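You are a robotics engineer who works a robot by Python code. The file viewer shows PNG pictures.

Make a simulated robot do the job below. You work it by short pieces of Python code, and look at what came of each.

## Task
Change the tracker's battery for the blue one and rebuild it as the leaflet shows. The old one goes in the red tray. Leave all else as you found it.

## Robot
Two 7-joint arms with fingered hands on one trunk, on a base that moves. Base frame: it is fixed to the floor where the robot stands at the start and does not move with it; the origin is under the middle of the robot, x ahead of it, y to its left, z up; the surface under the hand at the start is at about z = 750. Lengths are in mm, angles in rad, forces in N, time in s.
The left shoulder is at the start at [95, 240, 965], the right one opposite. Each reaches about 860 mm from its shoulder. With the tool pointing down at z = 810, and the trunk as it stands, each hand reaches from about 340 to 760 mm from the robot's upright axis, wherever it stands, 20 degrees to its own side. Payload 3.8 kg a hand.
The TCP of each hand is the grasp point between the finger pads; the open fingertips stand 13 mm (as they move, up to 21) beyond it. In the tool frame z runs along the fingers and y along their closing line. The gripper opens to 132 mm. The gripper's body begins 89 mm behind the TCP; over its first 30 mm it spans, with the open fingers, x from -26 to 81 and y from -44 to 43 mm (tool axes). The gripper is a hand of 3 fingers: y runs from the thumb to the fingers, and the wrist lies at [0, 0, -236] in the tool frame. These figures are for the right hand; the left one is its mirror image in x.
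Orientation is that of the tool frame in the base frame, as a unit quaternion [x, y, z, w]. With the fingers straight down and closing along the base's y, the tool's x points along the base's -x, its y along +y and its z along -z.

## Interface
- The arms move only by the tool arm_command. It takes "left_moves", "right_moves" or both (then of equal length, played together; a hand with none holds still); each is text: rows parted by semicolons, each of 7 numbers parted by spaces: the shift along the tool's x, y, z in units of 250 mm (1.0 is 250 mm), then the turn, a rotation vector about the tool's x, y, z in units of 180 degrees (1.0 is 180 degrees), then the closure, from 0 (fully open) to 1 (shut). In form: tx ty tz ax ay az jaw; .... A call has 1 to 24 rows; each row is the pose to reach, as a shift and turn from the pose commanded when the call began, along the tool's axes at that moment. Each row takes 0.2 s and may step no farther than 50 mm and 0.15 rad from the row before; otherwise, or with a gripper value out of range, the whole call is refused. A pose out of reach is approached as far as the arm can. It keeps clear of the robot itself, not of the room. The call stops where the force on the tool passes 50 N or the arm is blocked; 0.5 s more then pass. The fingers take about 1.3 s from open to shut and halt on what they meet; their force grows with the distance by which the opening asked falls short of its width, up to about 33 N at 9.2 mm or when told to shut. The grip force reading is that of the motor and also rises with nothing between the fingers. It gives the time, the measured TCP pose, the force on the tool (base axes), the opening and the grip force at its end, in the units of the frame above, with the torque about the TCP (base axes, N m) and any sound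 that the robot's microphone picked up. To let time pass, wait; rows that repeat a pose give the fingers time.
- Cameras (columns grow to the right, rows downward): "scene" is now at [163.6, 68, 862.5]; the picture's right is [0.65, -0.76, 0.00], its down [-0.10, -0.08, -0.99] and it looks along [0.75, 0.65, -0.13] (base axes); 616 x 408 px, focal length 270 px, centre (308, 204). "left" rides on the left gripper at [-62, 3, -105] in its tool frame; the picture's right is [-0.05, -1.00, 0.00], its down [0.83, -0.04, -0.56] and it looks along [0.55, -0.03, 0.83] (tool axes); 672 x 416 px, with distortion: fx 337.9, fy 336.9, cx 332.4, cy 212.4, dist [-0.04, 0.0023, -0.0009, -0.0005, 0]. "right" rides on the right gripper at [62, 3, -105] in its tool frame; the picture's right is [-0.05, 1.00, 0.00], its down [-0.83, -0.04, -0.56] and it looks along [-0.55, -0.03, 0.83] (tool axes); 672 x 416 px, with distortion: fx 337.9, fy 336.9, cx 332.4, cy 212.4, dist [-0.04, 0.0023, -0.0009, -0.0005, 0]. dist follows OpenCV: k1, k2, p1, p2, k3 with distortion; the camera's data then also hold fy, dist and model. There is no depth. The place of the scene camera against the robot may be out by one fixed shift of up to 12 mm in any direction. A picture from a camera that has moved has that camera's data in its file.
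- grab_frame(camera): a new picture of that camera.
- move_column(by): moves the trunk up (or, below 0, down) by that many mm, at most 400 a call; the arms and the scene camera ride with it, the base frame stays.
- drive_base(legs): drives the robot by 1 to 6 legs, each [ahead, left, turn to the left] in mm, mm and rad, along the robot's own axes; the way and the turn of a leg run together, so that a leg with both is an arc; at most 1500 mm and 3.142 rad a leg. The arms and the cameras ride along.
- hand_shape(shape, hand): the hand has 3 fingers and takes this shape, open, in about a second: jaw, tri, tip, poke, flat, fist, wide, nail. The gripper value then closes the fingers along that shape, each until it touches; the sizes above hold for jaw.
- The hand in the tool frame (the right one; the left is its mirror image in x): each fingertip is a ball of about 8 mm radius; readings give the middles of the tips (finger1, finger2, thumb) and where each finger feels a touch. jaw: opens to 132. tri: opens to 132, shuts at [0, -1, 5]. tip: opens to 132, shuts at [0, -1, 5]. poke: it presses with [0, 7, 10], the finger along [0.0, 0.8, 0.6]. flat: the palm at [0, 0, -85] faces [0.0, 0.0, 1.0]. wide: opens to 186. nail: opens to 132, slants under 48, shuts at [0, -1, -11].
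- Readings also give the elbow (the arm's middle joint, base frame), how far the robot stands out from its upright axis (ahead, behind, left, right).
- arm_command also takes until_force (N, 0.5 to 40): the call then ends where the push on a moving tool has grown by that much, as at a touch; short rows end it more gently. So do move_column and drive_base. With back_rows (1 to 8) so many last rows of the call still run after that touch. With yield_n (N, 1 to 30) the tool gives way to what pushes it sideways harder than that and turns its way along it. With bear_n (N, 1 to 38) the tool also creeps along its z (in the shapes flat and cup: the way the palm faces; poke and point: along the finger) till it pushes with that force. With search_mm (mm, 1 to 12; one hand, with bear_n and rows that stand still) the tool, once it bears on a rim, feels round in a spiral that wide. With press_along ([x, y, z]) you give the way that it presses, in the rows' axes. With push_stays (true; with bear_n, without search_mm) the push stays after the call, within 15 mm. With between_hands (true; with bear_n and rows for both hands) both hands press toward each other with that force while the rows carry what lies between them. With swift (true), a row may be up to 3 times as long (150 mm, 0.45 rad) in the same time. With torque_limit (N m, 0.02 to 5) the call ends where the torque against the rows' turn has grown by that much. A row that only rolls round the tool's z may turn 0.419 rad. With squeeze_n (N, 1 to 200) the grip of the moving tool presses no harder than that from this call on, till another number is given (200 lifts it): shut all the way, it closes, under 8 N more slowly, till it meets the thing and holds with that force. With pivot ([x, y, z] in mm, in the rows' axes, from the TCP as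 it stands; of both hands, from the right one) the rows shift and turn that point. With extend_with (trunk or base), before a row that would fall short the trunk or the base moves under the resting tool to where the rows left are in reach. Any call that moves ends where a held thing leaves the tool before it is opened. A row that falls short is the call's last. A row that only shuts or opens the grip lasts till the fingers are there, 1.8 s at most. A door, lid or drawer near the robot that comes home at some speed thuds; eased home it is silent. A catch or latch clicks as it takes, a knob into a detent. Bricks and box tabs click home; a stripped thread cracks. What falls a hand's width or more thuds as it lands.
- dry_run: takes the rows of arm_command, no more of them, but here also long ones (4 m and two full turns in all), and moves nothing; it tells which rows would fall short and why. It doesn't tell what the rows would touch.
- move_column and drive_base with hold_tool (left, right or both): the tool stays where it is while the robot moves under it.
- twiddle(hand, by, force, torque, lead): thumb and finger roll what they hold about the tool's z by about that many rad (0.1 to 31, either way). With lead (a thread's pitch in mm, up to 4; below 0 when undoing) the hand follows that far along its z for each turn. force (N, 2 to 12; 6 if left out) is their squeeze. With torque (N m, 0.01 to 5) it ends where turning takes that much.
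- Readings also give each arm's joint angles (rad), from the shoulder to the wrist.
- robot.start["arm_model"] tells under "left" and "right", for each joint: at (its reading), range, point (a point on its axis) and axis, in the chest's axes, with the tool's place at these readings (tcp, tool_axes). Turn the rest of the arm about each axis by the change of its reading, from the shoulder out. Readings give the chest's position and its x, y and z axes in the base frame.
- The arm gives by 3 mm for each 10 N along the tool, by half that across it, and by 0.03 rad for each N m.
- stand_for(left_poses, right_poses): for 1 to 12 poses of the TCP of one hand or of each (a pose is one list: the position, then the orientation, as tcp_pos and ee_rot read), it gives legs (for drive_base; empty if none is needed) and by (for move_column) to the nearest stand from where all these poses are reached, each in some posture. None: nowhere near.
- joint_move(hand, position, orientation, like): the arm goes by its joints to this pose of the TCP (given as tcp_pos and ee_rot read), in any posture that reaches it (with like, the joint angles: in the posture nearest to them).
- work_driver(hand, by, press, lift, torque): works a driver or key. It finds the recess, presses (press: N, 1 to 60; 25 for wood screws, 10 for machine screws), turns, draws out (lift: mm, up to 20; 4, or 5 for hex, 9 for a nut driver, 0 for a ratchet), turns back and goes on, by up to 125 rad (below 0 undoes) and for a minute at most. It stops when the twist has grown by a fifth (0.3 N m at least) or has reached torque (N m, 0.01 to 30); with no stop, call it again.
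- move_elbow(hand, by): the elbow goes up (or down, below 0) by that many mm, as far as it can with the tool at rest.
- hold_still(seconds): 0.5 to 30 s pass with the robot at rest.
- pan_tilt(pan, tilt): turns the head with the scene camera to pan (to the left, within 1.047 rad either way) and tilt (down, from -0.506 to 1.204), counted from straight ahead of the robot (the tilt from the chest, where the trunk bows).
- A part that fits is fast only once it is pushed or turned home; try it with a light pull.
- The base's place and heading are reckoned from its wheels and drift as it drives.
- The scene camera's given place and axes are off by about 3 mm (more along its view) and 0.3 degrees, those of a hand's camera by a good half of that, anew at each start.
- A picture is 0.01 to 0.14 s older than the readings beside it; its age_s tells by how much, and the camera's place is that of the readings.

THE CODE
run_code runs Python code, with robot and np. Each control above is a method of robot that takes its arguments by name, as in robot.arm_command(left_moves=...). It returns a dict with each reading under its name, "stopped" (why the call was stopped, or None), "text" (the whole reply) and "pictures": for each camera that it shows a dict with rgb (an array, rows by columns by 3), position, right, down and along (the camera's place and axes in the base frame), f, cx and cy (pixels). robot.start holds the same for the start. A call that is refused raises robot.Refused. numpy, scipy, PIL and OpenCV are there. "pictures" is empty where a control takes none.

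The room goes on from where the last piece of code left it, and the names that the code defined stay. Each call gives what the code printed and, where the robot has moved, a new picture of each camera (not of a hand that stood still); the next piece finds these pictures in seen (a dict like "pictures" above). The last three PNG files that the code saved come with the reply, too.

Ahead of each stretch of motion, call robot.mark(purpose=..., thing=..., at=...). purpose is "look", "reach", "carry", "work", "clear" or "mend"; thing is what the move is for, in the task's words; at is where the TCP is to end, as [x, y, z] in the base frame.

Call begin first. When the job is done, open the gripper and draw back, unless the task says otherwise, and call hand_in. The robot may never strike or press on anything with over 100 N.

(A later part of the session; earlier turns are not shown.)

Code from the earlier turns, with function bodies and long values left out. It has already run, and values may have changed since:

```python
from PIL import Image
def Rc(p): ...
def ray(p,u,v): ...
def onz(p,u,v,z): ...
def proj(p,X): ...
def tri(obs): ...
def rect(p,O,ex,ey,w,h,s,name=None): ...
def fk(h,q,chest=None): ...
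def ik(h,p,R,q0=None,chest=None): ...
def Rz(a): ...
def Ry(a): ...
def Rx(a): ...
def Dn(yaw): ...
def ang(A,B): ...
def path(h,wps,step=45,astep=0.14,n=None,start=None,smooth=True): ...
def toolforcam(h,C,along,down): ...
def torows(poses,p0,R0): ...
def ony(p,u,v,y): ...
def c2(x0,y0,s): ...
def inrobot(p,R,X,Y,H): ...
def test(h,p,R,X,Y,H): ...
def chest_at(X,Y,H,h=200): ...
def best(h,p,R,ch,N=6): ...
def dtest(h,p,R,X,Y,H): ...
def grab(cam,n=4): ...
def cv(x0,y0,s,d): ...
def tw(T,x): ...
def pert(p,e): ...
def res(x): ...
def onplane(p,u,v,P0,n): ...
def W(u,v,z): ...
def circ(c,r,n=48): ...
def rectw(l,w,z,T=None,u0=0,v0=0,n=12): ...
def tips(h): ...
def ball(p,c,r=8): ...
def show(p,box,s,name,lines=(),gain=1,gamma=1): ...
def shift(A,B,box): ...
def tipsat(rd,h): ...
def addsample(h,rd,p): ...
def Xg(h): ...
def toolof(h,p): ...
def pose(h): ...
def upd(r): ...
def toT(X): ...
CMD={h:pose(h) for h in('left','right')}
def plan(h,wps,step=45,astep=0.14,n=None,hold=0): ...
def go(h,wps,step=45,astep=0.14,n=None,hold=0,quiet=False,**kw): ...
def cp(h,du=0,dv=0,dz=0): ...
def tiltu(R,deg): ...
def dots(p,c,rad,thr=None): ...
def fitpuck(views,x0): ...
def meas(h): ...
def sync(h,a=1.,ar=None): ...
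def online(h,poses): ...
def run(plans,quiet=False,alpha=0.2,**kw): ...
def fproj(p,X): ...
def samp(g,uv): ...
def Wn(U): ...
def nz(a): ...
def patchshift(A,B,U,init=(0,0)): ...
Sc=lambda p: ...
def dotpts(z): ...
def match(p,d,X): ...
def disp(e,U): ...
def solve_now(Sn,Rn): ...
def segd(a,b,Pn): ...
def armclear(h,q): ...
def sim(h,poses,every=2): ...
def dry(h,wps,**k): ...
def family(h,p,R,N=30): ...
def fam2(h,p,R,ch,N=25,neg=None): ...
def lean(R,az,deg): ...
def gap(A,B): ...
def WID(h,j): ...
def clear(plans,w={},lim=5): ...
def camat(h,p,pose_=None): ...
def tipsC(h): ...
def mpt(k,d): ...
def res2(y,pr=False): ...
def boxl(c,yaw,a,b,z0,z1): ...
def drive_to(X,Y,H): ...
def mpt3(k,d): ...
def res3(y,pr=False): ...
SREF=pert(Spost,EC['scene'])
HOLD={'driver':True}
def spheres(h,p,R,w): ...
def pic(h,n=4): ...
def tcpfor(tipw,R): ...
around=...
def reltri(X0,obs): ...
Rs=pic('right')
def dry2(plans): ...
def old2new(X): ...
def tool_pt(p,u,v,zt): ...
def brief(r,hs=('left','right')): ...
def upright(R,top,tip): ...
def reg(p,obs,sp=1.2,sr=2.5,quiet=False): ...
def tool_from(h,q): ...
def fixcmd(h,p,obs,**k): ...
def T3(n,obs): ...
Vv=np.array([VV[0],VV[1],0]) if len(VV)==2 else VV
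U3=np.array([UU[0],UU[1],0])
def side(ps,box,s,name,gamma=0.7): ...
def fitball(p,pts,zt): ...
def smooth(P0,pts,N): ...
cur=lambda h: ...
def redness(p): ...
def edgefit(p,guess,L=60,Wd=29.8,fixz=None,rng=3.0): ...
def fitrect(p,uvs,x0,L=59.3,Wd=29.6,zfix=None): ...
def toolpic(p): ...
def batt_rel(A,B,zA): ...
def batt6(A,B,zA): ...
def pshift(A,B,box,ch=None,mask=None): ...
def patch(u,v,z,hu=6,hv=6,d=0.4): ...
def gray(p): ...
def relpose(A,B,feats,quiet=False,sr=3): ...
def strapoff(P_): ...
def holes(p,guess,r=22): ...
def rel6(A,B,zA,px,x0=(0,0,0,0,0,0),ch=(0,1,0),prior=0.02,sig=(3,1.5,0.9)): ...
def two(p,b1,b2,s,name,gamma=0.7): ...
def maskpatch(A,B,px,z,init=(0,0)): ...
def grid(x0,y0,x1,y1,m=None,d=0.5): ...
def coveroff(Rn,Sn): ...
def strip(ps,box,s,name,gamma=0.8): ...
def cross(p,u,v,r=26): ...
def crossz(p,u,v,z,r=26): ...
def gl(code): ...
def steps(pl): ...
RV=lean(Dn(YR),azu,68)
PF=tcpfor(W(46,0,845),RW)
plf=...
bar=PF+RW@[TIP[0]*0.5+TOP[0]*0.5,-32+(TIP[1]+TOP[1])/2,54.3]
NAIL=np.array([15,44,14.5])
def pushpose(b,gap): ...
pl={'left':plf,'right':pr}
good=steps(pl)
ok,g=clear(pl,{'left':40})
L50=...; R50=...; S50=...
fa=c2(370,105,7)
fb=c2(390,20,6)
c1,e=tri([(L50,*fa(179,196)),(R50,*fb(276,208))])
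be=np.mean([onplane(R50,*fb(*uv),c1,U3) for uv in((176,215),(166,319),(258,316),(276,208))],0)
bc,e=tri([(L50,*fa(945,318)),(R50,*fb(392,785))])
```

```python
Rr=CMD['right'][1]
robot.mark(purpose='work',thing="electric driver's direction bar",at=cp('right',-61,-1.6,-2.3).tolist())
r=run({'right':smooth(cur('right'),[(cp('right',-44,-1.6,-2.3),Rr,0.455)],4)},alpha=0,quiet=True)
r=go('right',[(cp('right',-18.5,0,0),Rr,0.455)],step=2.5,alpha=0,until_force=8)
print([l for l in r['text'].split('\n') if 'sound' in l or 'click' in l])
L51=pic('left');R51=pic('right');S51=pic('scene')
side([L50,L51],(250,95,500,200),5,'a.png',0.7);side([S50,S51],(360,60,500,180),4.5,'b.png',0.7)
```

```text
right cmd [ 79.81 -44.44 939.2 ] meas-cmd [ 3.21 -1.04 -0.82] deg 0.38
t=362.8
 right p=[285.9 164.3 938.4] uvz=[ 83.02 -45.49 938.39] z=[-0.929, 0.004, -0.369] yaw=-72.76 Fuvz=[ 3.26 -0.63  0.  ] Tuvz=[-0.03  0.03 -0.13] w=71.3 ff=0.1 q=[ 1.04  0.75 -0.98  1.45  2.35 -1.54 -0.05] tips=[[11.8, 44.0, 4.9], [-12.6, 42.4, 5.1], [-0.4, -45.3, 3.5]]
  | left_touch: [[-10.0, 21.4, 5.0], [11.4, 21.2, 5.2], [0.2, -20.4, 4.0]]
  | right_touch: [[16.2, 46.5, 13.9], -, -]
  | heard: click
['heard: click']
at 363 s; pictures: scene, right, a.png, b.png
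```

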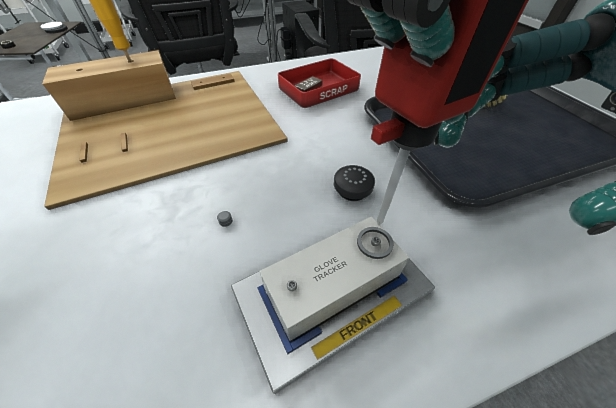

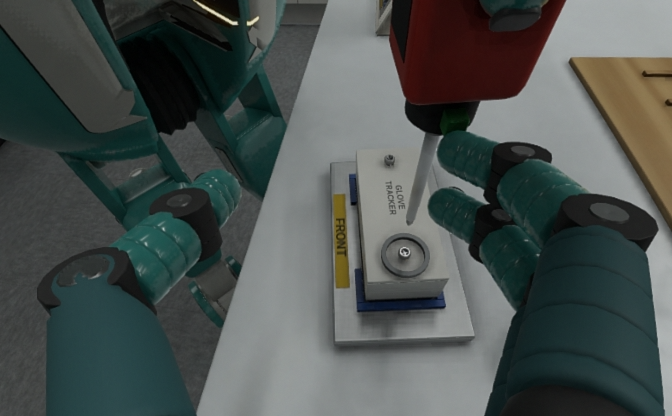

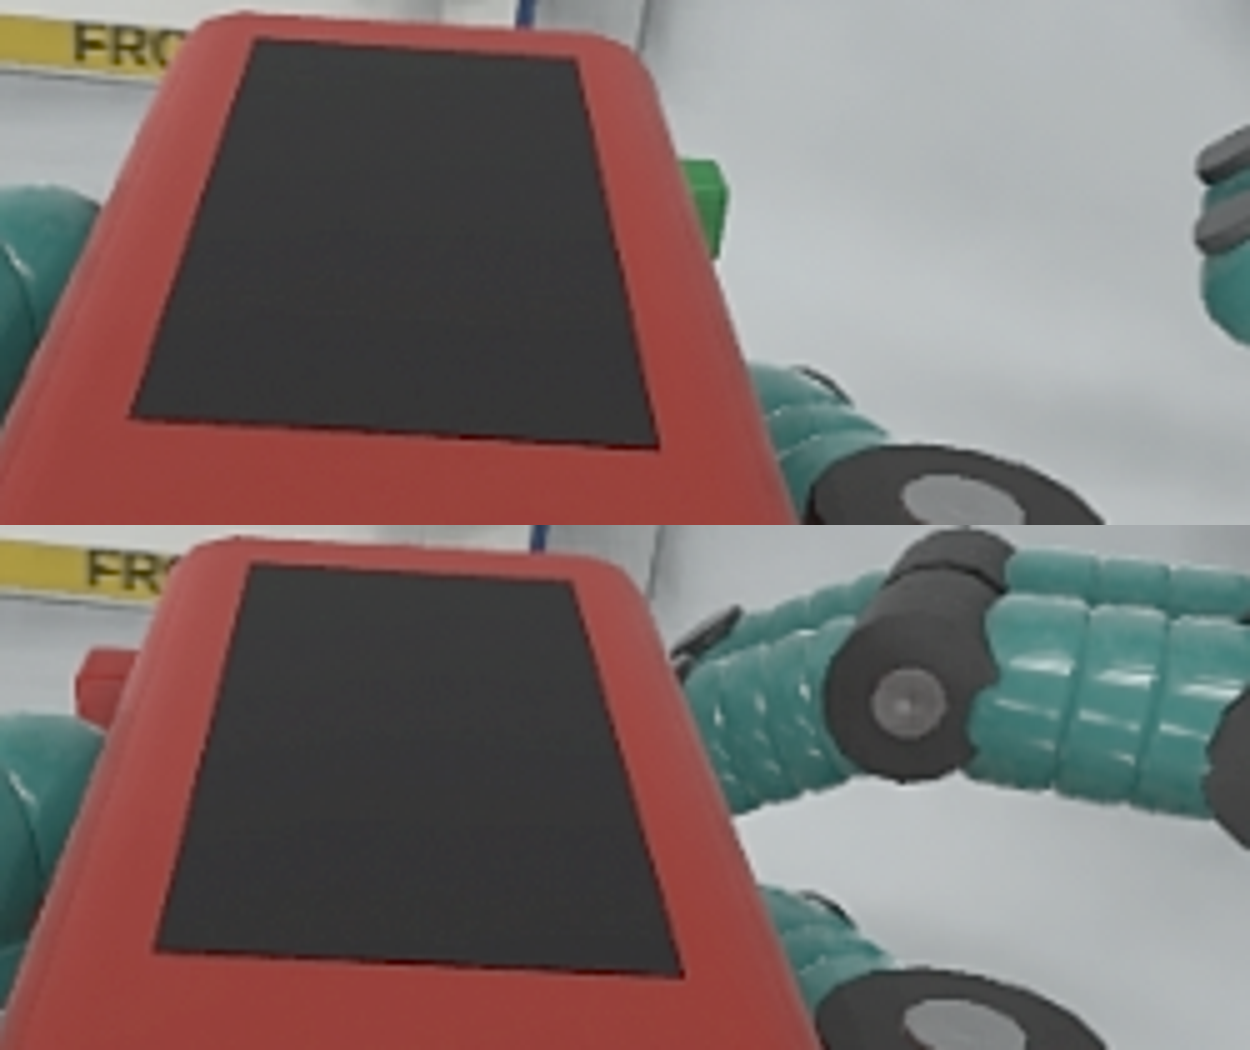

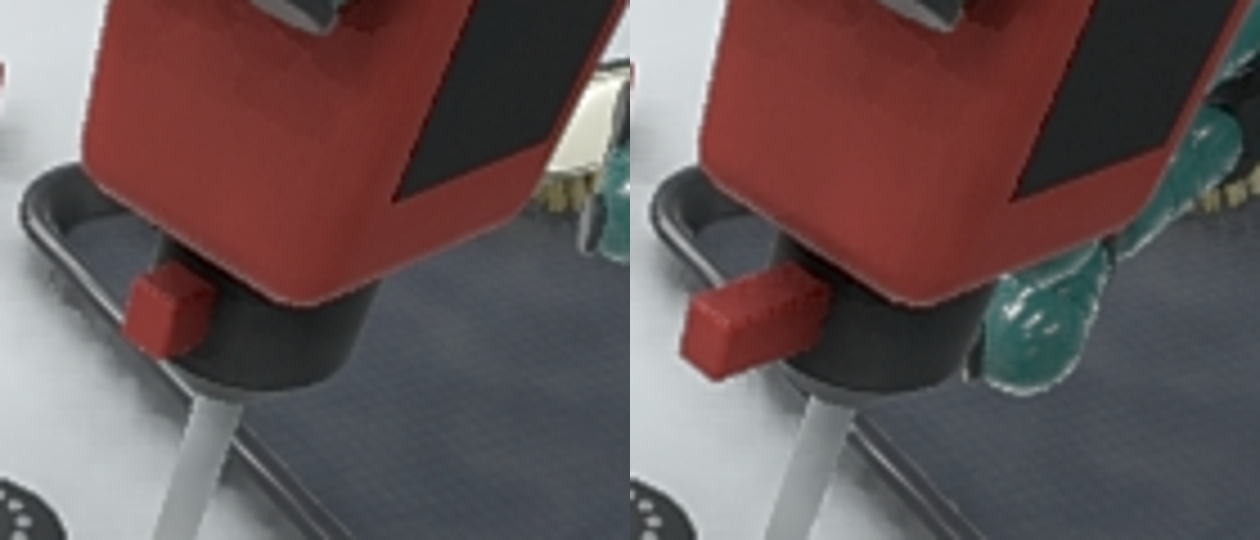

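```python
pr=smooth(cur('right'),[(cp('right',25,0,0),Rr,0.455),(W(155,-12,925),RV,0.455)],7)
plf=[cur('left')]*2+smooth(cur('left'),[(cp('left',0,0,-16),CMD['left'][1],1.)],5)
pl={'left':plf,'right':pr};good=steps(pl);HOLD['driver']=False;ok,g=clear(pl,{'left':40});HOLD['driver']=True
if good and ok:
    robot.mark(purpose='reach',thing='right screw',at=cp('left',0,0,-23).tolist())
    r=run(pl)
    L52=pic('left');R52=pic('right');S52=pic('scene')
    fl=around(L52,W(46,0,820),24,14,'a.png',gamma=0.8);fr=around(R52,W(46,0,822),24,14,'b.png',gamma=0.8);fs=around(S52,W(46,0,822),24,14,'c.png',gamma=0.8)
    print(cross(L52,319,342,36)[2].sum(),crossz(L52,319,342,toT(CMD['left'][0])[2]+61.7,36))
```

```text
left 7 max step 4 mm 0.000 rad total turn 0
right 7 max step 16 mm 0.000 rad total turn 0
gaps [30, 35, 43, 51, 62, 72, 75]
left cmd [ 47.52  -0.35 988.56] meas-cmd [1.18 1.14 0.15] deg 0.20
right cmd [155. -12. 925.] meas-cmd [ 0.99  0.65 -1.4 ] deg 0.36
t=364.7
 left p=[319.5 211.1 988.7] uvz=[ 48.7    0.78 988.72] z=[-0.012, -0.014, -1.0] yaw=19.99 Fuvz=[ 0.16  0.16 -3.7 ] Tuvz=[-0.   -0.01  0.02] w=37.4 ff=33.3 q=[ 1.55  0.63 -1.11  1.97 -1.54  1.7   0.94] tips=[[-11.7, 24.9, 5.2], [12.1, 25.3, 5.1], [-0.3, -27.3, 4.3]]
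 right p=[340.7 105.3 923.6] uvz=[155.99 -11.35 923.6 ] z=[-0.929, 0.0, -0.369] yaw=-72.28 Fuvz=[-0.25 -0.45  0.  ] Tuvz=[ 0.02 -0.04  0.01] w=71.6 ff=0.1 q=[ 1.17  0.6  -1.    0.95  2.34 -1.79 -0.26] tips=[[11.9, 43.9, 6.0], [-12.6, 42.4, 5.1], [-0.4, -45.3, 3.5]]
  | left_touch: [[-11.2, 20.1, 4.8], [11.6, 21.3, 5.9], [-0.1, -21.6, 4.5]]
a.png (np.int64(309), np.int64(55), np.int64(357), np.int64(103)) 14
b.png (np.int64(328), np.int64(137), np.int64(376), np.int64(185)) 14
c.png (np.int64(352), np.int64(213), np.int64(400), np.int64(261)) 14
606.7901910295775 (array([ 318.1,  211.4, 1050.3]), np.float64(3.264))
at 365 s; pictures: scene, right, left, a.png, b.png, c.png
```

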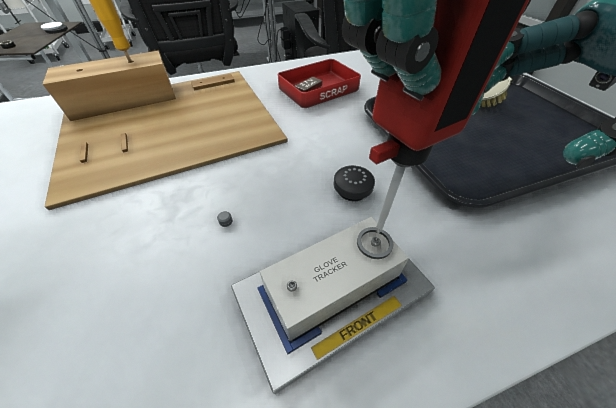

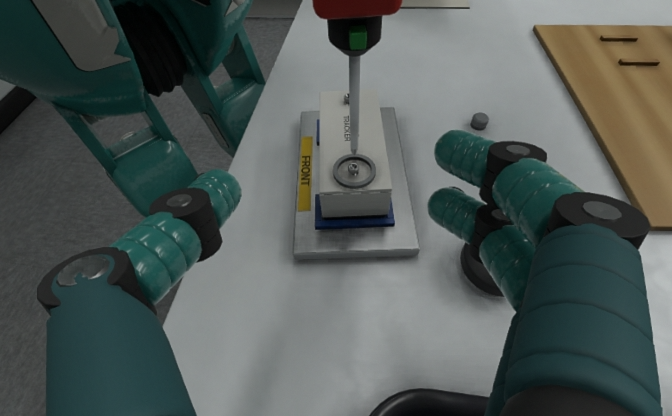

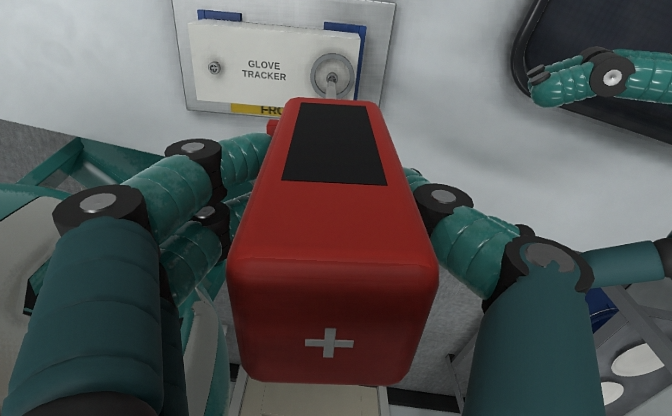

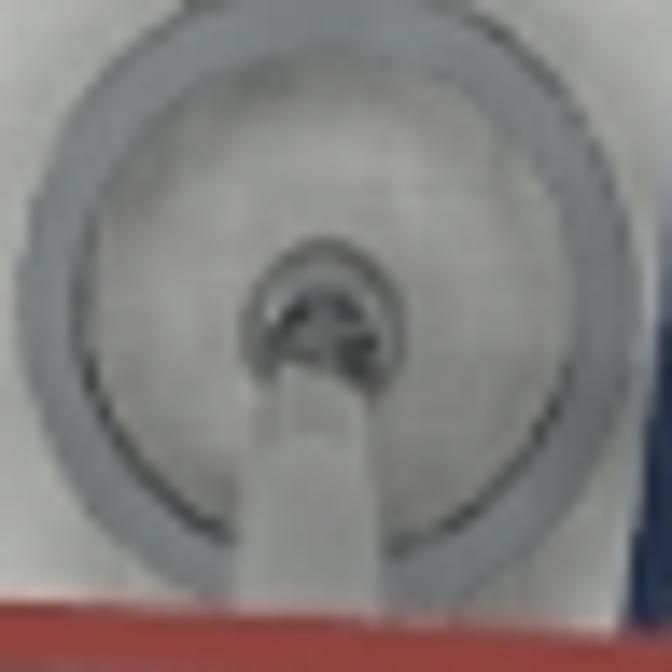

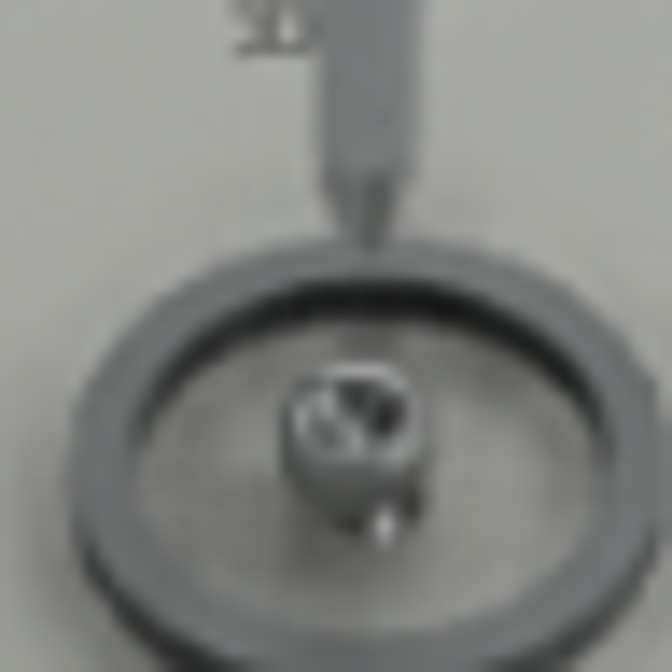

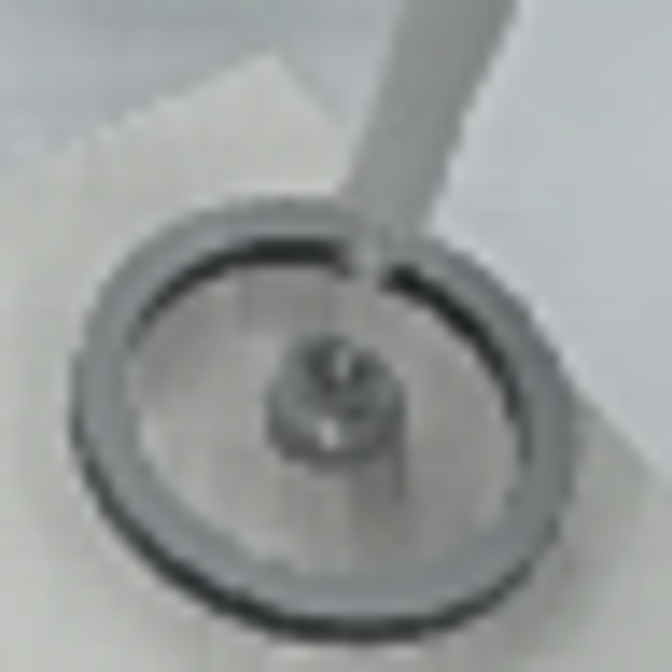

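```python
def crosspx(p):
    xx,yy,w=cross(p,324,343,40);return (w*xx).sum()/w.sum(),(w*yy).sum()/w.sum()
TIP=tool_pt(L52,*fl(310,368),159.8);TOP=tool_pt(L52,*crosspx(L52),-61.7);print(TIP,TOP)
off,e=reltri(W(46,-0.5,817),[(L52,fl(323,330),fl(310,368)),(R52,fr(352,410),fr(370,252)),(S52,fs(338,380),fs(362,285))]);print(off,e)
RW=upright(Dn(20),TOP,TIP);print(np.degrees(ang(RW,CMD['left'][1])),RW[:,2])
```

```text
[ -3.14   0.85 159.8 ] [  1.15   0.56 -61.7 ]
[-0.67  0.64 11.89] [array([-0.1,  0.1]), array([-0.5,  0.3]), array([-0.4, -0.4])]
0.9852629804099537 [-0.02 -0.01 -1.  ]
at 365 s; pictures: none, as the robot has not moved
```

```python
tipw=CMD['left'][0]+CMD['left'][1]@TIP;tgt=tipw-off[0]*U3-off[1]*Vv+[0,0,5.5-off[2]]
r=run({'left':smooth(cur('left'),[(tcpfor(tgt,RW),RW,1.)],3)},alpha=0)
L53=pic('left');R53=pic('right');S53=pic('scene')
def tri3(ps,X,name,h=20,s=11):
    o=Image.new('RGB',(2*h*s*3,2*h*s));fs_=[]
    for i,p in enumerate(ps):
        u,v=np.round(proj(p,X)[0]).astype(int);im=Image.fromarray(np.clip(255*(p['rgb']/255.)**0.8,0,255).astype(np.uint8)).crop((u-h,v-h,u+h,v+h)).resize((2*h*s,2*h*s),Image.BICUBIC);o.paste(im,(2*h*s*i,0))
        fs_.append((lambda u,v,i:(lambda a,b:c2(u-h,v-h,s)(a-2*h*s*i,b)))(u,v,i))
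    o.save(name);return fs_
F=tri3([L53,R53,S53],W(46,0,819),'a.png')
```

```text
left cmd [ 45.49  -0.45 982.21] meas-cmd [-0.57  0.97  0.73] deg 0.23
t=365.8
 left p=[318.1 214.6 982.9] uvz=[ 44.93   0.52 982.94] z=[0.005, -0.022, -1.0] yaw=19.91 Fuvz=[ 1.06 -1.28 -2.4 ] Tuvz=[ 0.   -0.02  0.02] w=37.4 ff=33.1 q=[ 1.53  0.64 -1.11  2.   -1.57  1.68  0.94] tips=[[-11.7, 24.9, 5.2], [12.1, 25.3, 5.1], [-0.3, -27.3, 4.3]]
  | left_touch: [[-10.8, 19.7, 4.8], [12.3, 21.1, 4.9], [-0.1, -21.3, 4.0]]
at 366 s; pictures: scene, left, a.png
```

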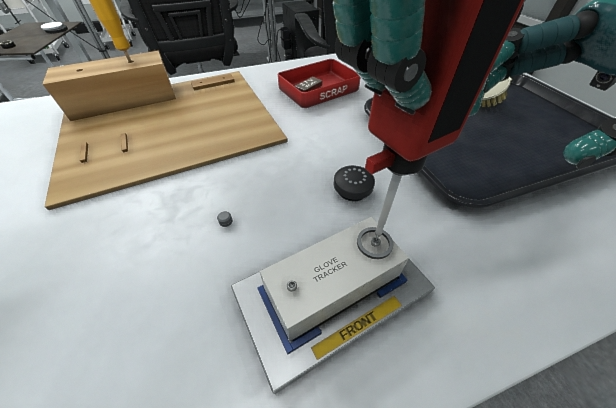

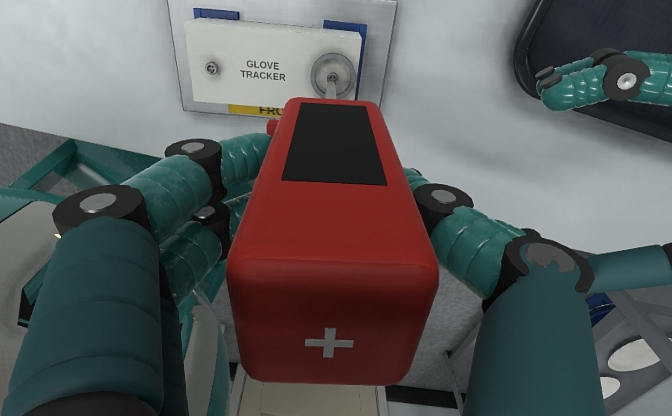

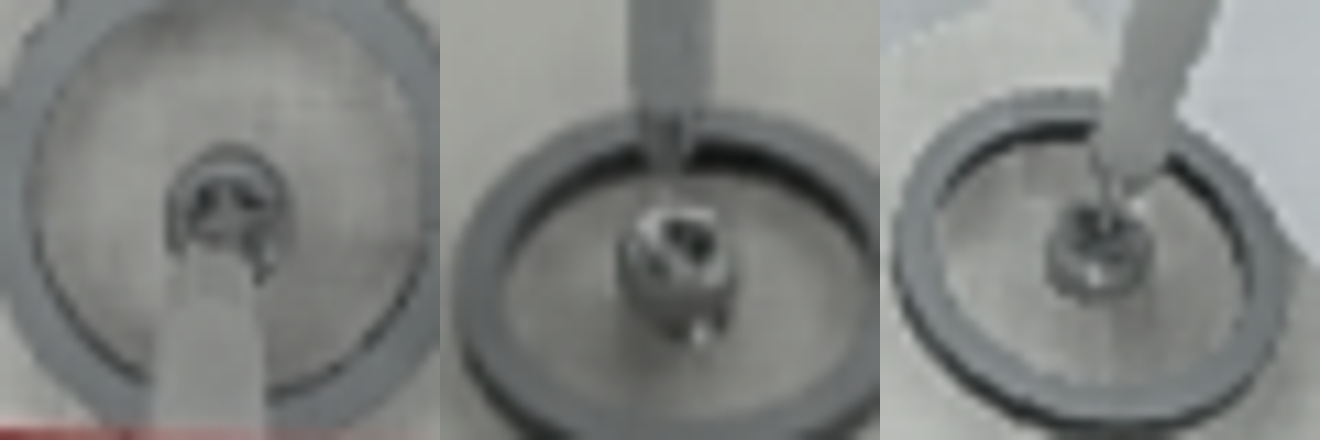

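```python
off,e=reltri(W(46,-0.5,817),[(L53,F[0](230,212),F[0](217,250)),(R53,F[1](674,244),F[1](668,178)),(S53,F[2](1100,230),F[2](1108,208))]);print(off,e)
if np.hypot(*off[:2])<1.6:
    robot.mark(purpose='work',thing='right screw',at=cp('left',0,0,-9).tolist())
    SR0=CMD['left']
    r=upd(robot.work_driver(hand='left',by=60,press=12,lift=7));print(r['text'].split('\nt:')[0][:700]);print([l for l in r['text'].split('\n') if 'heard' in l or 'turn' in l]);brief(r,('left',));sync('left')
    L54=pic('left');R54=pic('right');S54=pic('scene');F=tri3([L54,R54,S54],W(46,0,819),'a.png')
```

```text
[-1.04 -0.85  5.81] [array([-0.3, -0.5]), array([-0.6,  0.1]), array([ 0.1, -0.3])]
t: 388.5
left_tcp_pos: [319.5, 213.8, 970.5]
left_ee_rot: [-0.18, 0.984, 0.005, -0.017]
left_wrist_force: [-1.1, 0.5, -5.3]
left_ft_torque: [0.03, 0.04, 0.2]
left_grip_width: 37.4
left_finger_force: 33.3
left_shape: jaw
left_fingertips: [[-12.6, 28.0, 5.3], [12.1, 27.1, 4.9], [-0.6, -26.6, 2.5]]
left_touch: [[-12.8, 21.9, 4.7], [10.9, 21.8, 5.7], [-0.2, -20.2, 2.7]]
left_joint angles: [1.515, 0.632, -1.131, 1.97, -1.576, 1.672, 0.93]
left_elbow: [459.8, 483.1, 1171.5]
right_tcp_pos: [338.8, 106.2, 925.5]
right_ee_rot: [0.487, 0.669, 0.33, -0.454]
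right_wrist_force: [-0.6, 0.2, -0.2]
right_ft_torque: [0.01, 0.0, -0.02]
right_grip_width: 71.6
right_finger_force: 0.1
right_shape: jaw
right_fing
['turned: 0.0']
t=388.5
 left p=[319.6 213.2 969.8] uvz=[ 46.72   1.5  969.82] z=[-0.013, -0.033, -0.999] yaw=20.69 Fuvz=[-0.81 -0.89 -5.3 ] Tuvz=[-0.03  0.04  0.2 ] w=37.4 ff=33.3 q=[ 1.51  0.63 -1.13  1.97 -1.58  1.67  0.93] tips=[[-12.6, 28.0, 5.3], [12.1, 27.1, 4.9], [-0.6, -26.6, 2.5]]
  | left_touch: [[-12.8, 21.9, 4.7], [10.9, 21.8, 5.7], [-0.2, -20.2, 2.7]]
  | turned: 0.0
  STOPPED: the bit climbs out: the screw is home, or wants a harder push
at 389 s; pictures: scene, left, a.png
```

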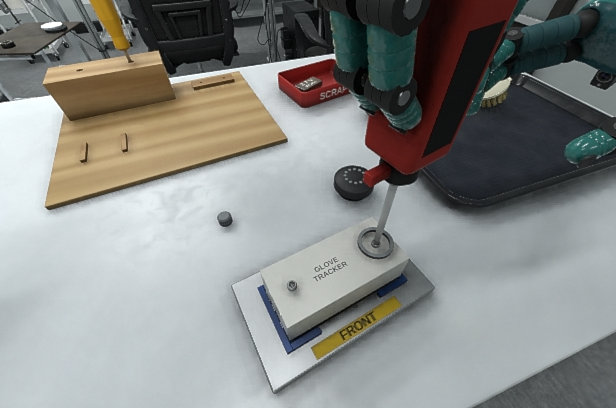

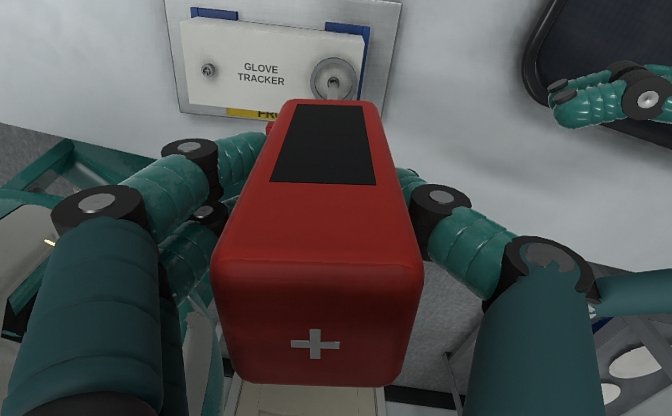

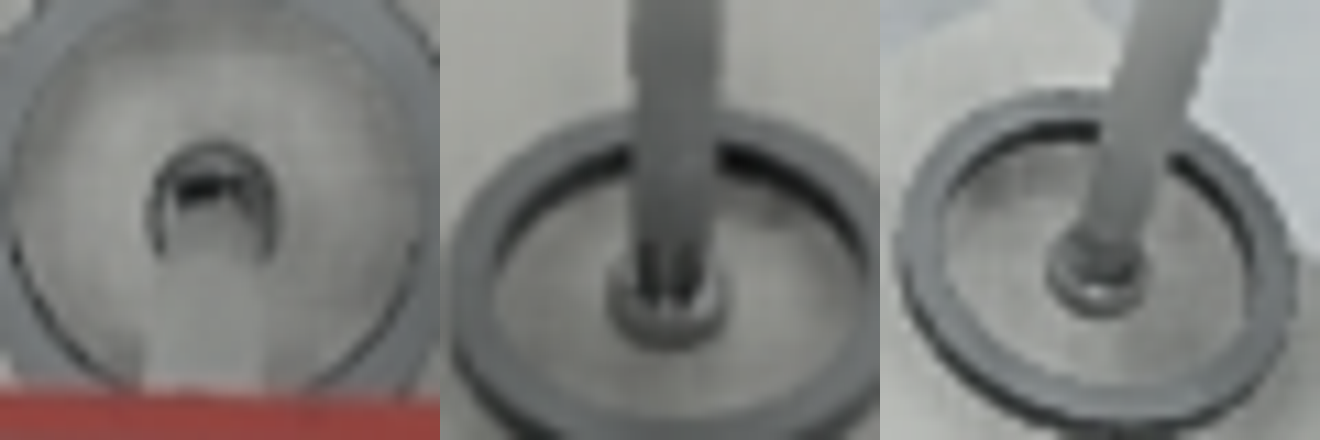

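```python
print(r['text'].split('right_fingertips')[1][200:]);print({k:v for k,v in r.items() if not k.startswith(('left','right')) and k not in('text','pictures')})
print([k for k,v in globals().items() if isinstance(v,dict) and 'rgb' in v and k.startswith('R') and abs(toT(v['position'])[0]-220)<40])
```

```text
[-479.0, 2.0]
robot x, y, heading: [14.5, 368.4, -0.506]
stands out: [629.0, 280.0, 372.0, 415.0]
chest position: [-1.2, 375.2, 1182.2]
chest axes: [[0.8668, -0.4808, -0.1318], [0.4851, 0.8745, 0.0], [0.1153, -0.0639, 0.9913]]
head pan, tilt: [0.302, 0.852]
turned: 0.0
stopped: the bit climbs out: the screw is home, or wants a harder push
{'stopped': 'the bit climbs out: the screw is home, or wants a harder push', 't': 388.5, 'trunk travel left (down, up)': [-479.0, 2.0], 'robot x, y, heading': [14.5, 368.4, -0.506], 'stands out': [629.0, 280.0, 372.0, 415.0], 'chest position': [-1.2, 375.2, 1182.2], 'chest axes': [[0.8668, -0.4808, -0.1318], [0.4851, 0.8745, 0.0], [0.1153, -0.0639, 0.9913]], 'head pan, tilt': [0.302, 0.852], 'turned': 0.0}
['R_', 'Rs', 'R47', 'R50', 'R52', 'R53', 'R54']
at 389 s; pictures: none, as the robot has not moved
```

```python
robot.mark(purpose='clear',thing='right screw',at=cp('left',0,0,18).tolist())
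r=go('left',[(cp('left',0,0,18),CMD['left'][1],1.)],step=5)
L55=pic('left');R55=pic('right',8);S55=pic('scene',8);F=tri3([L55,R55,S55],W(46,0,819),'a.png')
F2=tri3([R52,R55,Rs],W(46,0,817),'b.png')
print(toT(Rs['position']),toT(R55['position']))
F3=tri3([S52,S55,SREF],W(46,0,817),'c.png')
```

```text
left cmd [ 46.72   1.5  987.82] meas-cmd [ 1.6  -0.26  0.67] deg 0.43
t=389.6
 left p=[319.8 211.6 988.5] uvz=[ 48.32   1.24 988.48] z=[-0.01, -0.032, -0.999] yaw=20.31 Fuvz=[ 0.1  -0.66 -2.8 ] Tuvz=[-0.03 -0.01  0.  ] w=37.4 ff=33.3 q=[ 1.54  0.64 -1.1   1.96 -1.54  1.69  0.93] tips=[[-12.6, 28.0, 5.3], [12.1, 27.1, 4.9], [0.4, -25.4, 2.4]]
  | left_touch: [[-11.5, 21.5, 5.0], [10.8, 22.6, 4.8], [0.4, -20.5, 3.8]]
[ 219.77   12.08 1030.7 ] [ 230.15   -9.49 1021.17]
at 390 s; pictures: scene, left, a.png, b.png, c.png
```

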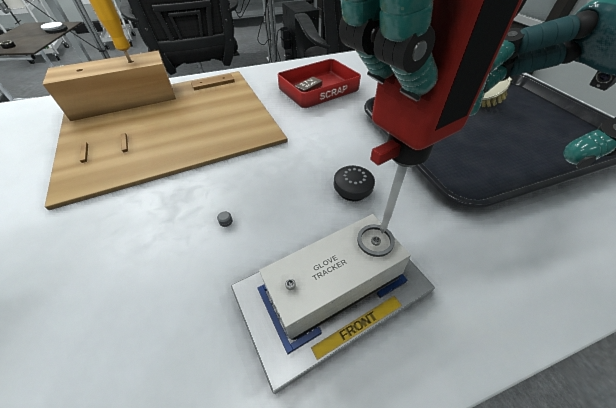

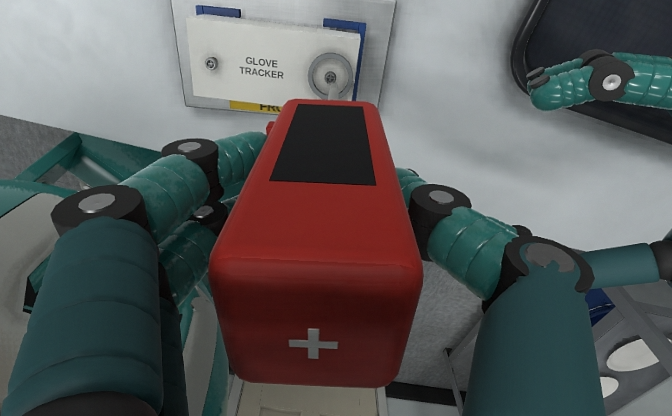

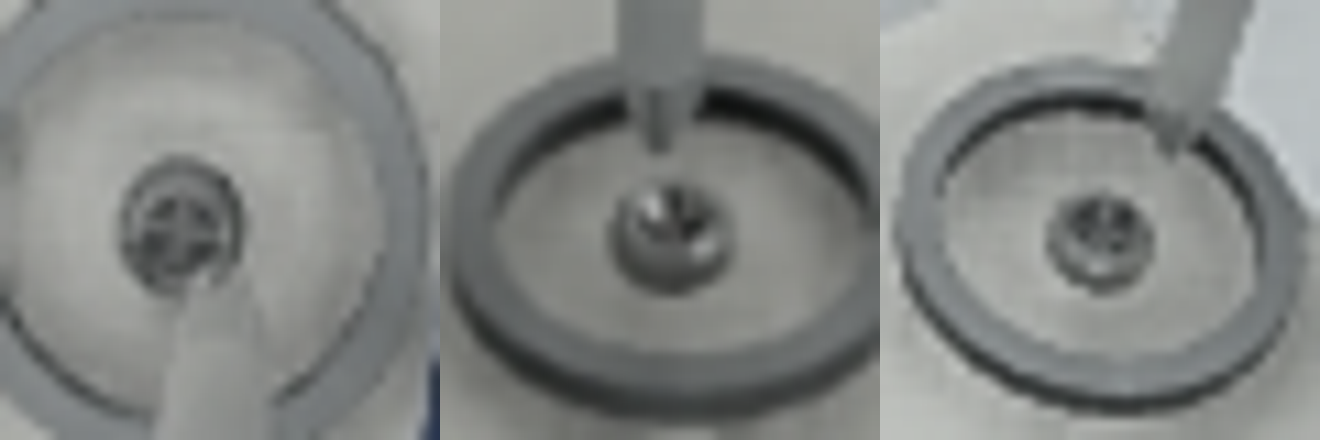

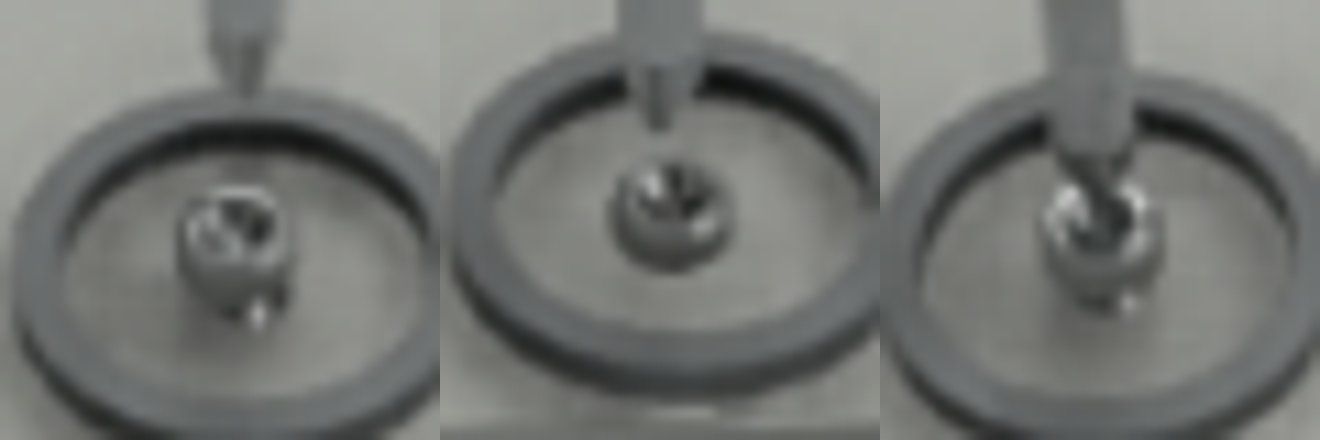

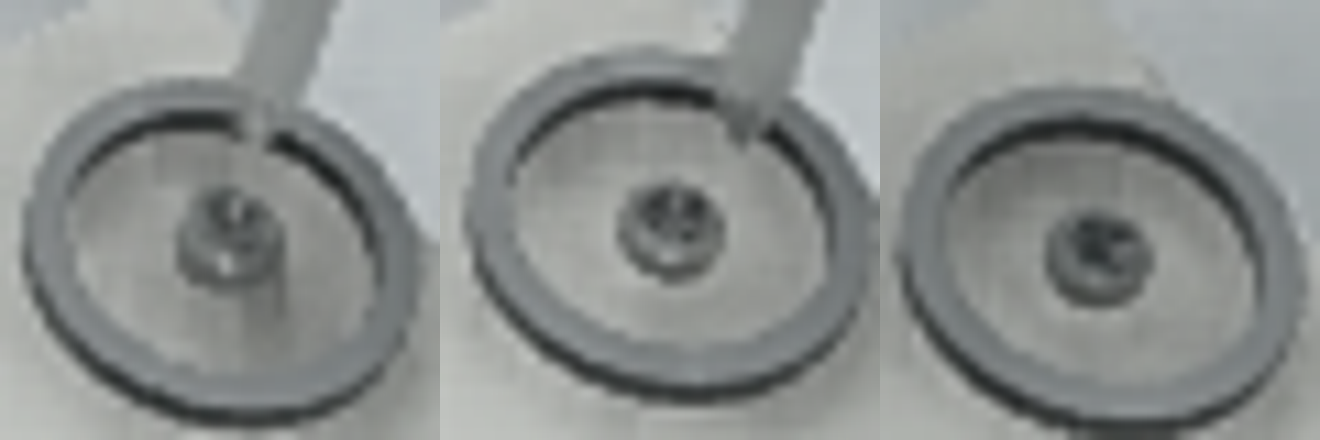

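```python
import inspect
S56=pic('scene'); R56=pic('right'); L56=pic('left')
from PIL import Image
Image.fromarray(S56['rgb']).resize((1232,816),Image.LANCZOS).save('S56.png')
Image.fromarray(R56['rgb']).resize((1344,832),Image.LANCZOS).save('R56.png')
Image.fromarray(L56['rgb']).resize((1344,832),Image.LANCZOS).save('L56.png')
```

```text
at 390 s; pictures: S56.png, R56.png, L56.png
```

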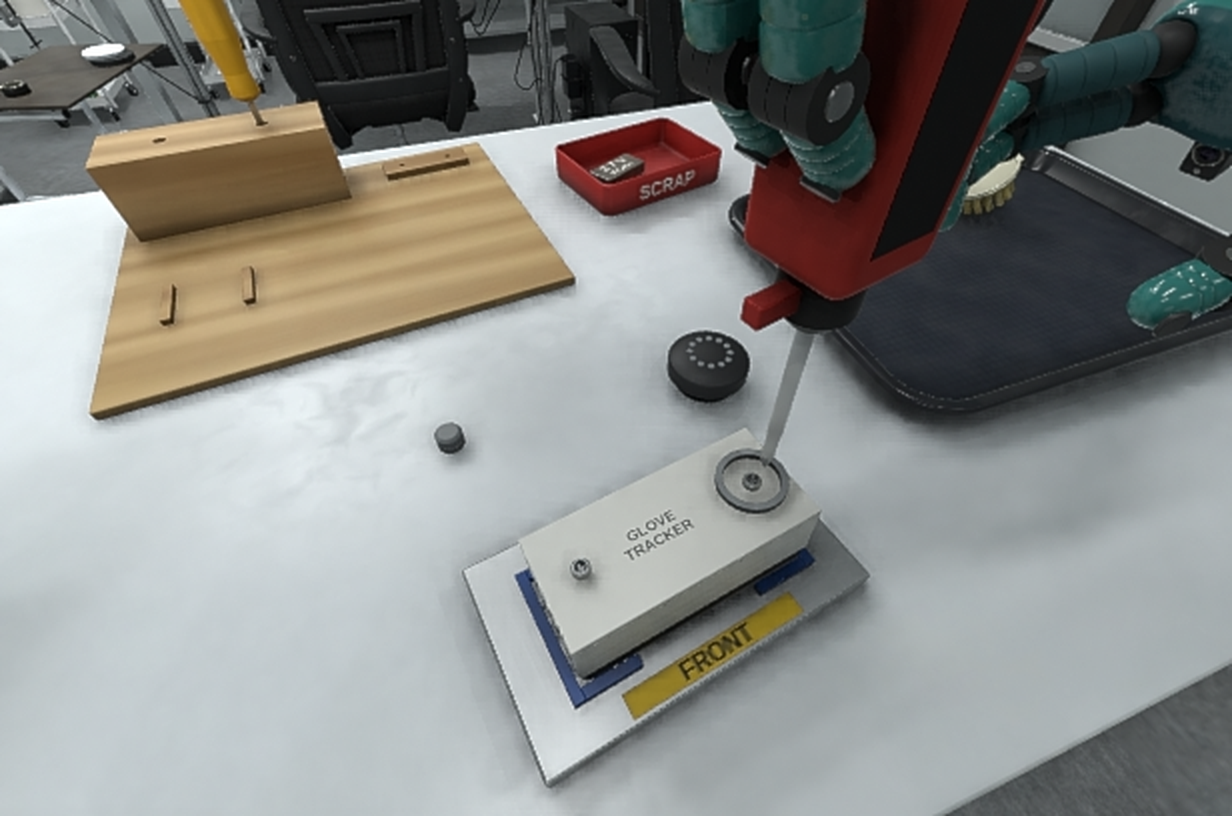

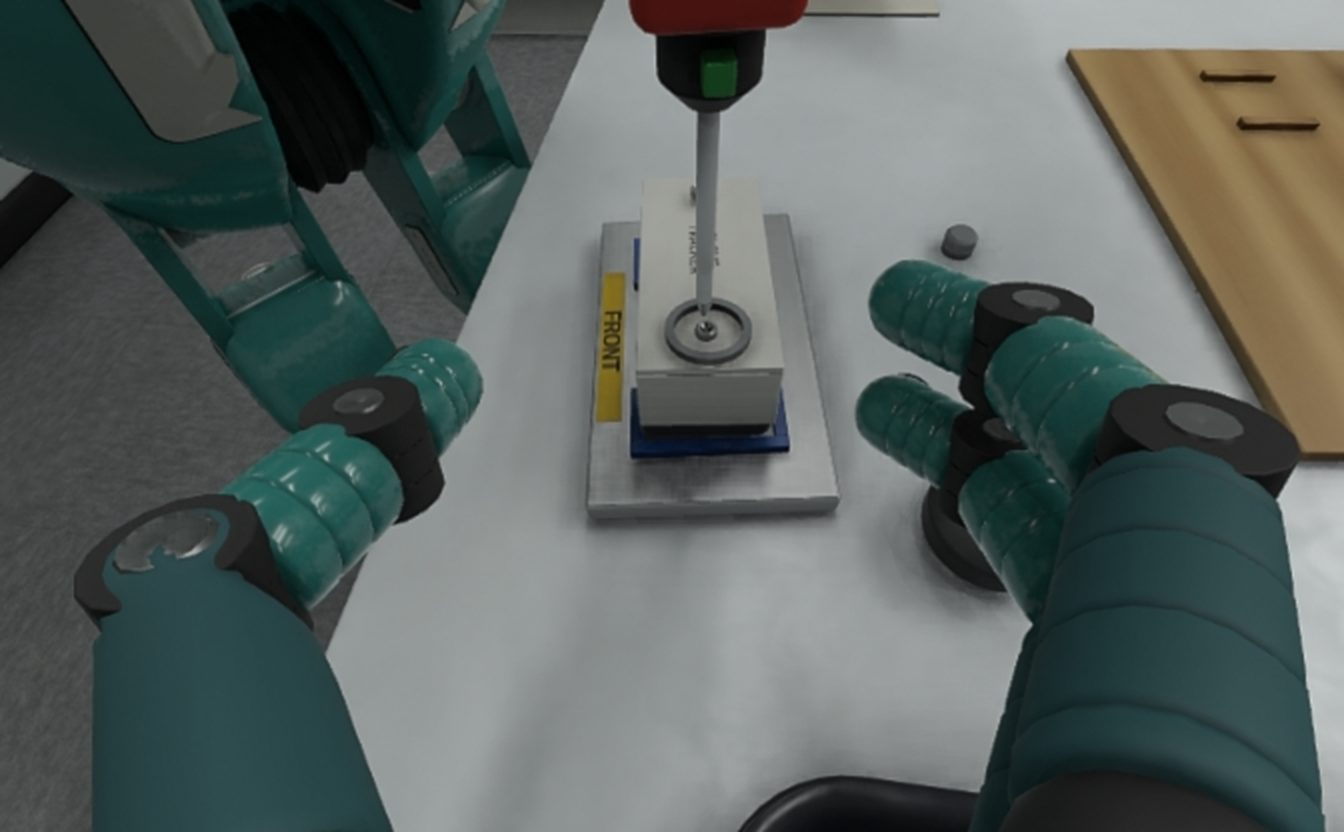

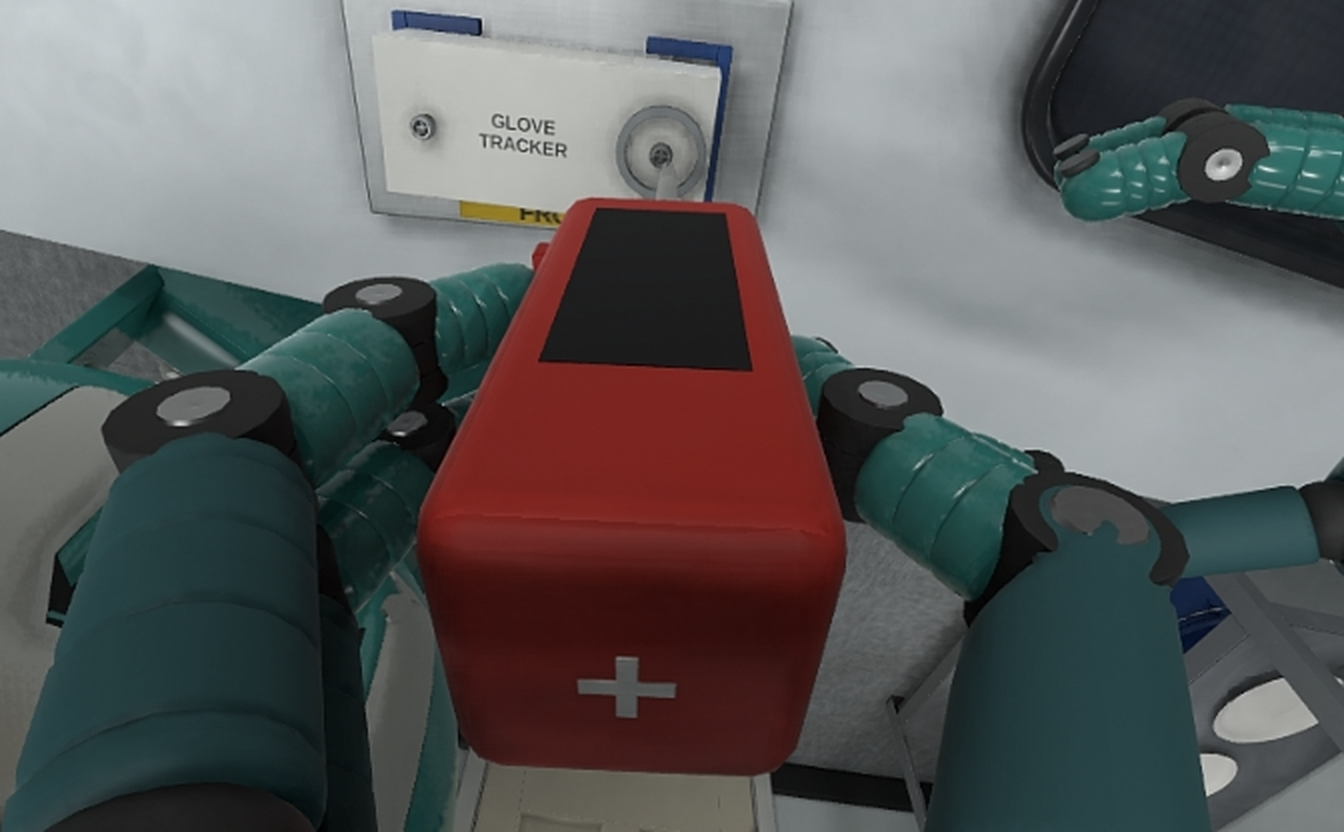

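```python
strip([R52,R54,R56],(285,80,430,270),3.6,'cmpR.png')
side([S52,S54,S56],(230,200,450,380),3,'cmpS.png')
print(np.round(R52['position']-R56['position'],2), np.round(R54['position']-R56['position'],2),np.round(S54['position']-S56['position'],2))
```

```text
[0.   0.01 0.  ] [0.   0.01 0.01] [ 0.1 -0.  -0.1]
at 390 s; pictures: cmpR.png, cmpS.png
```

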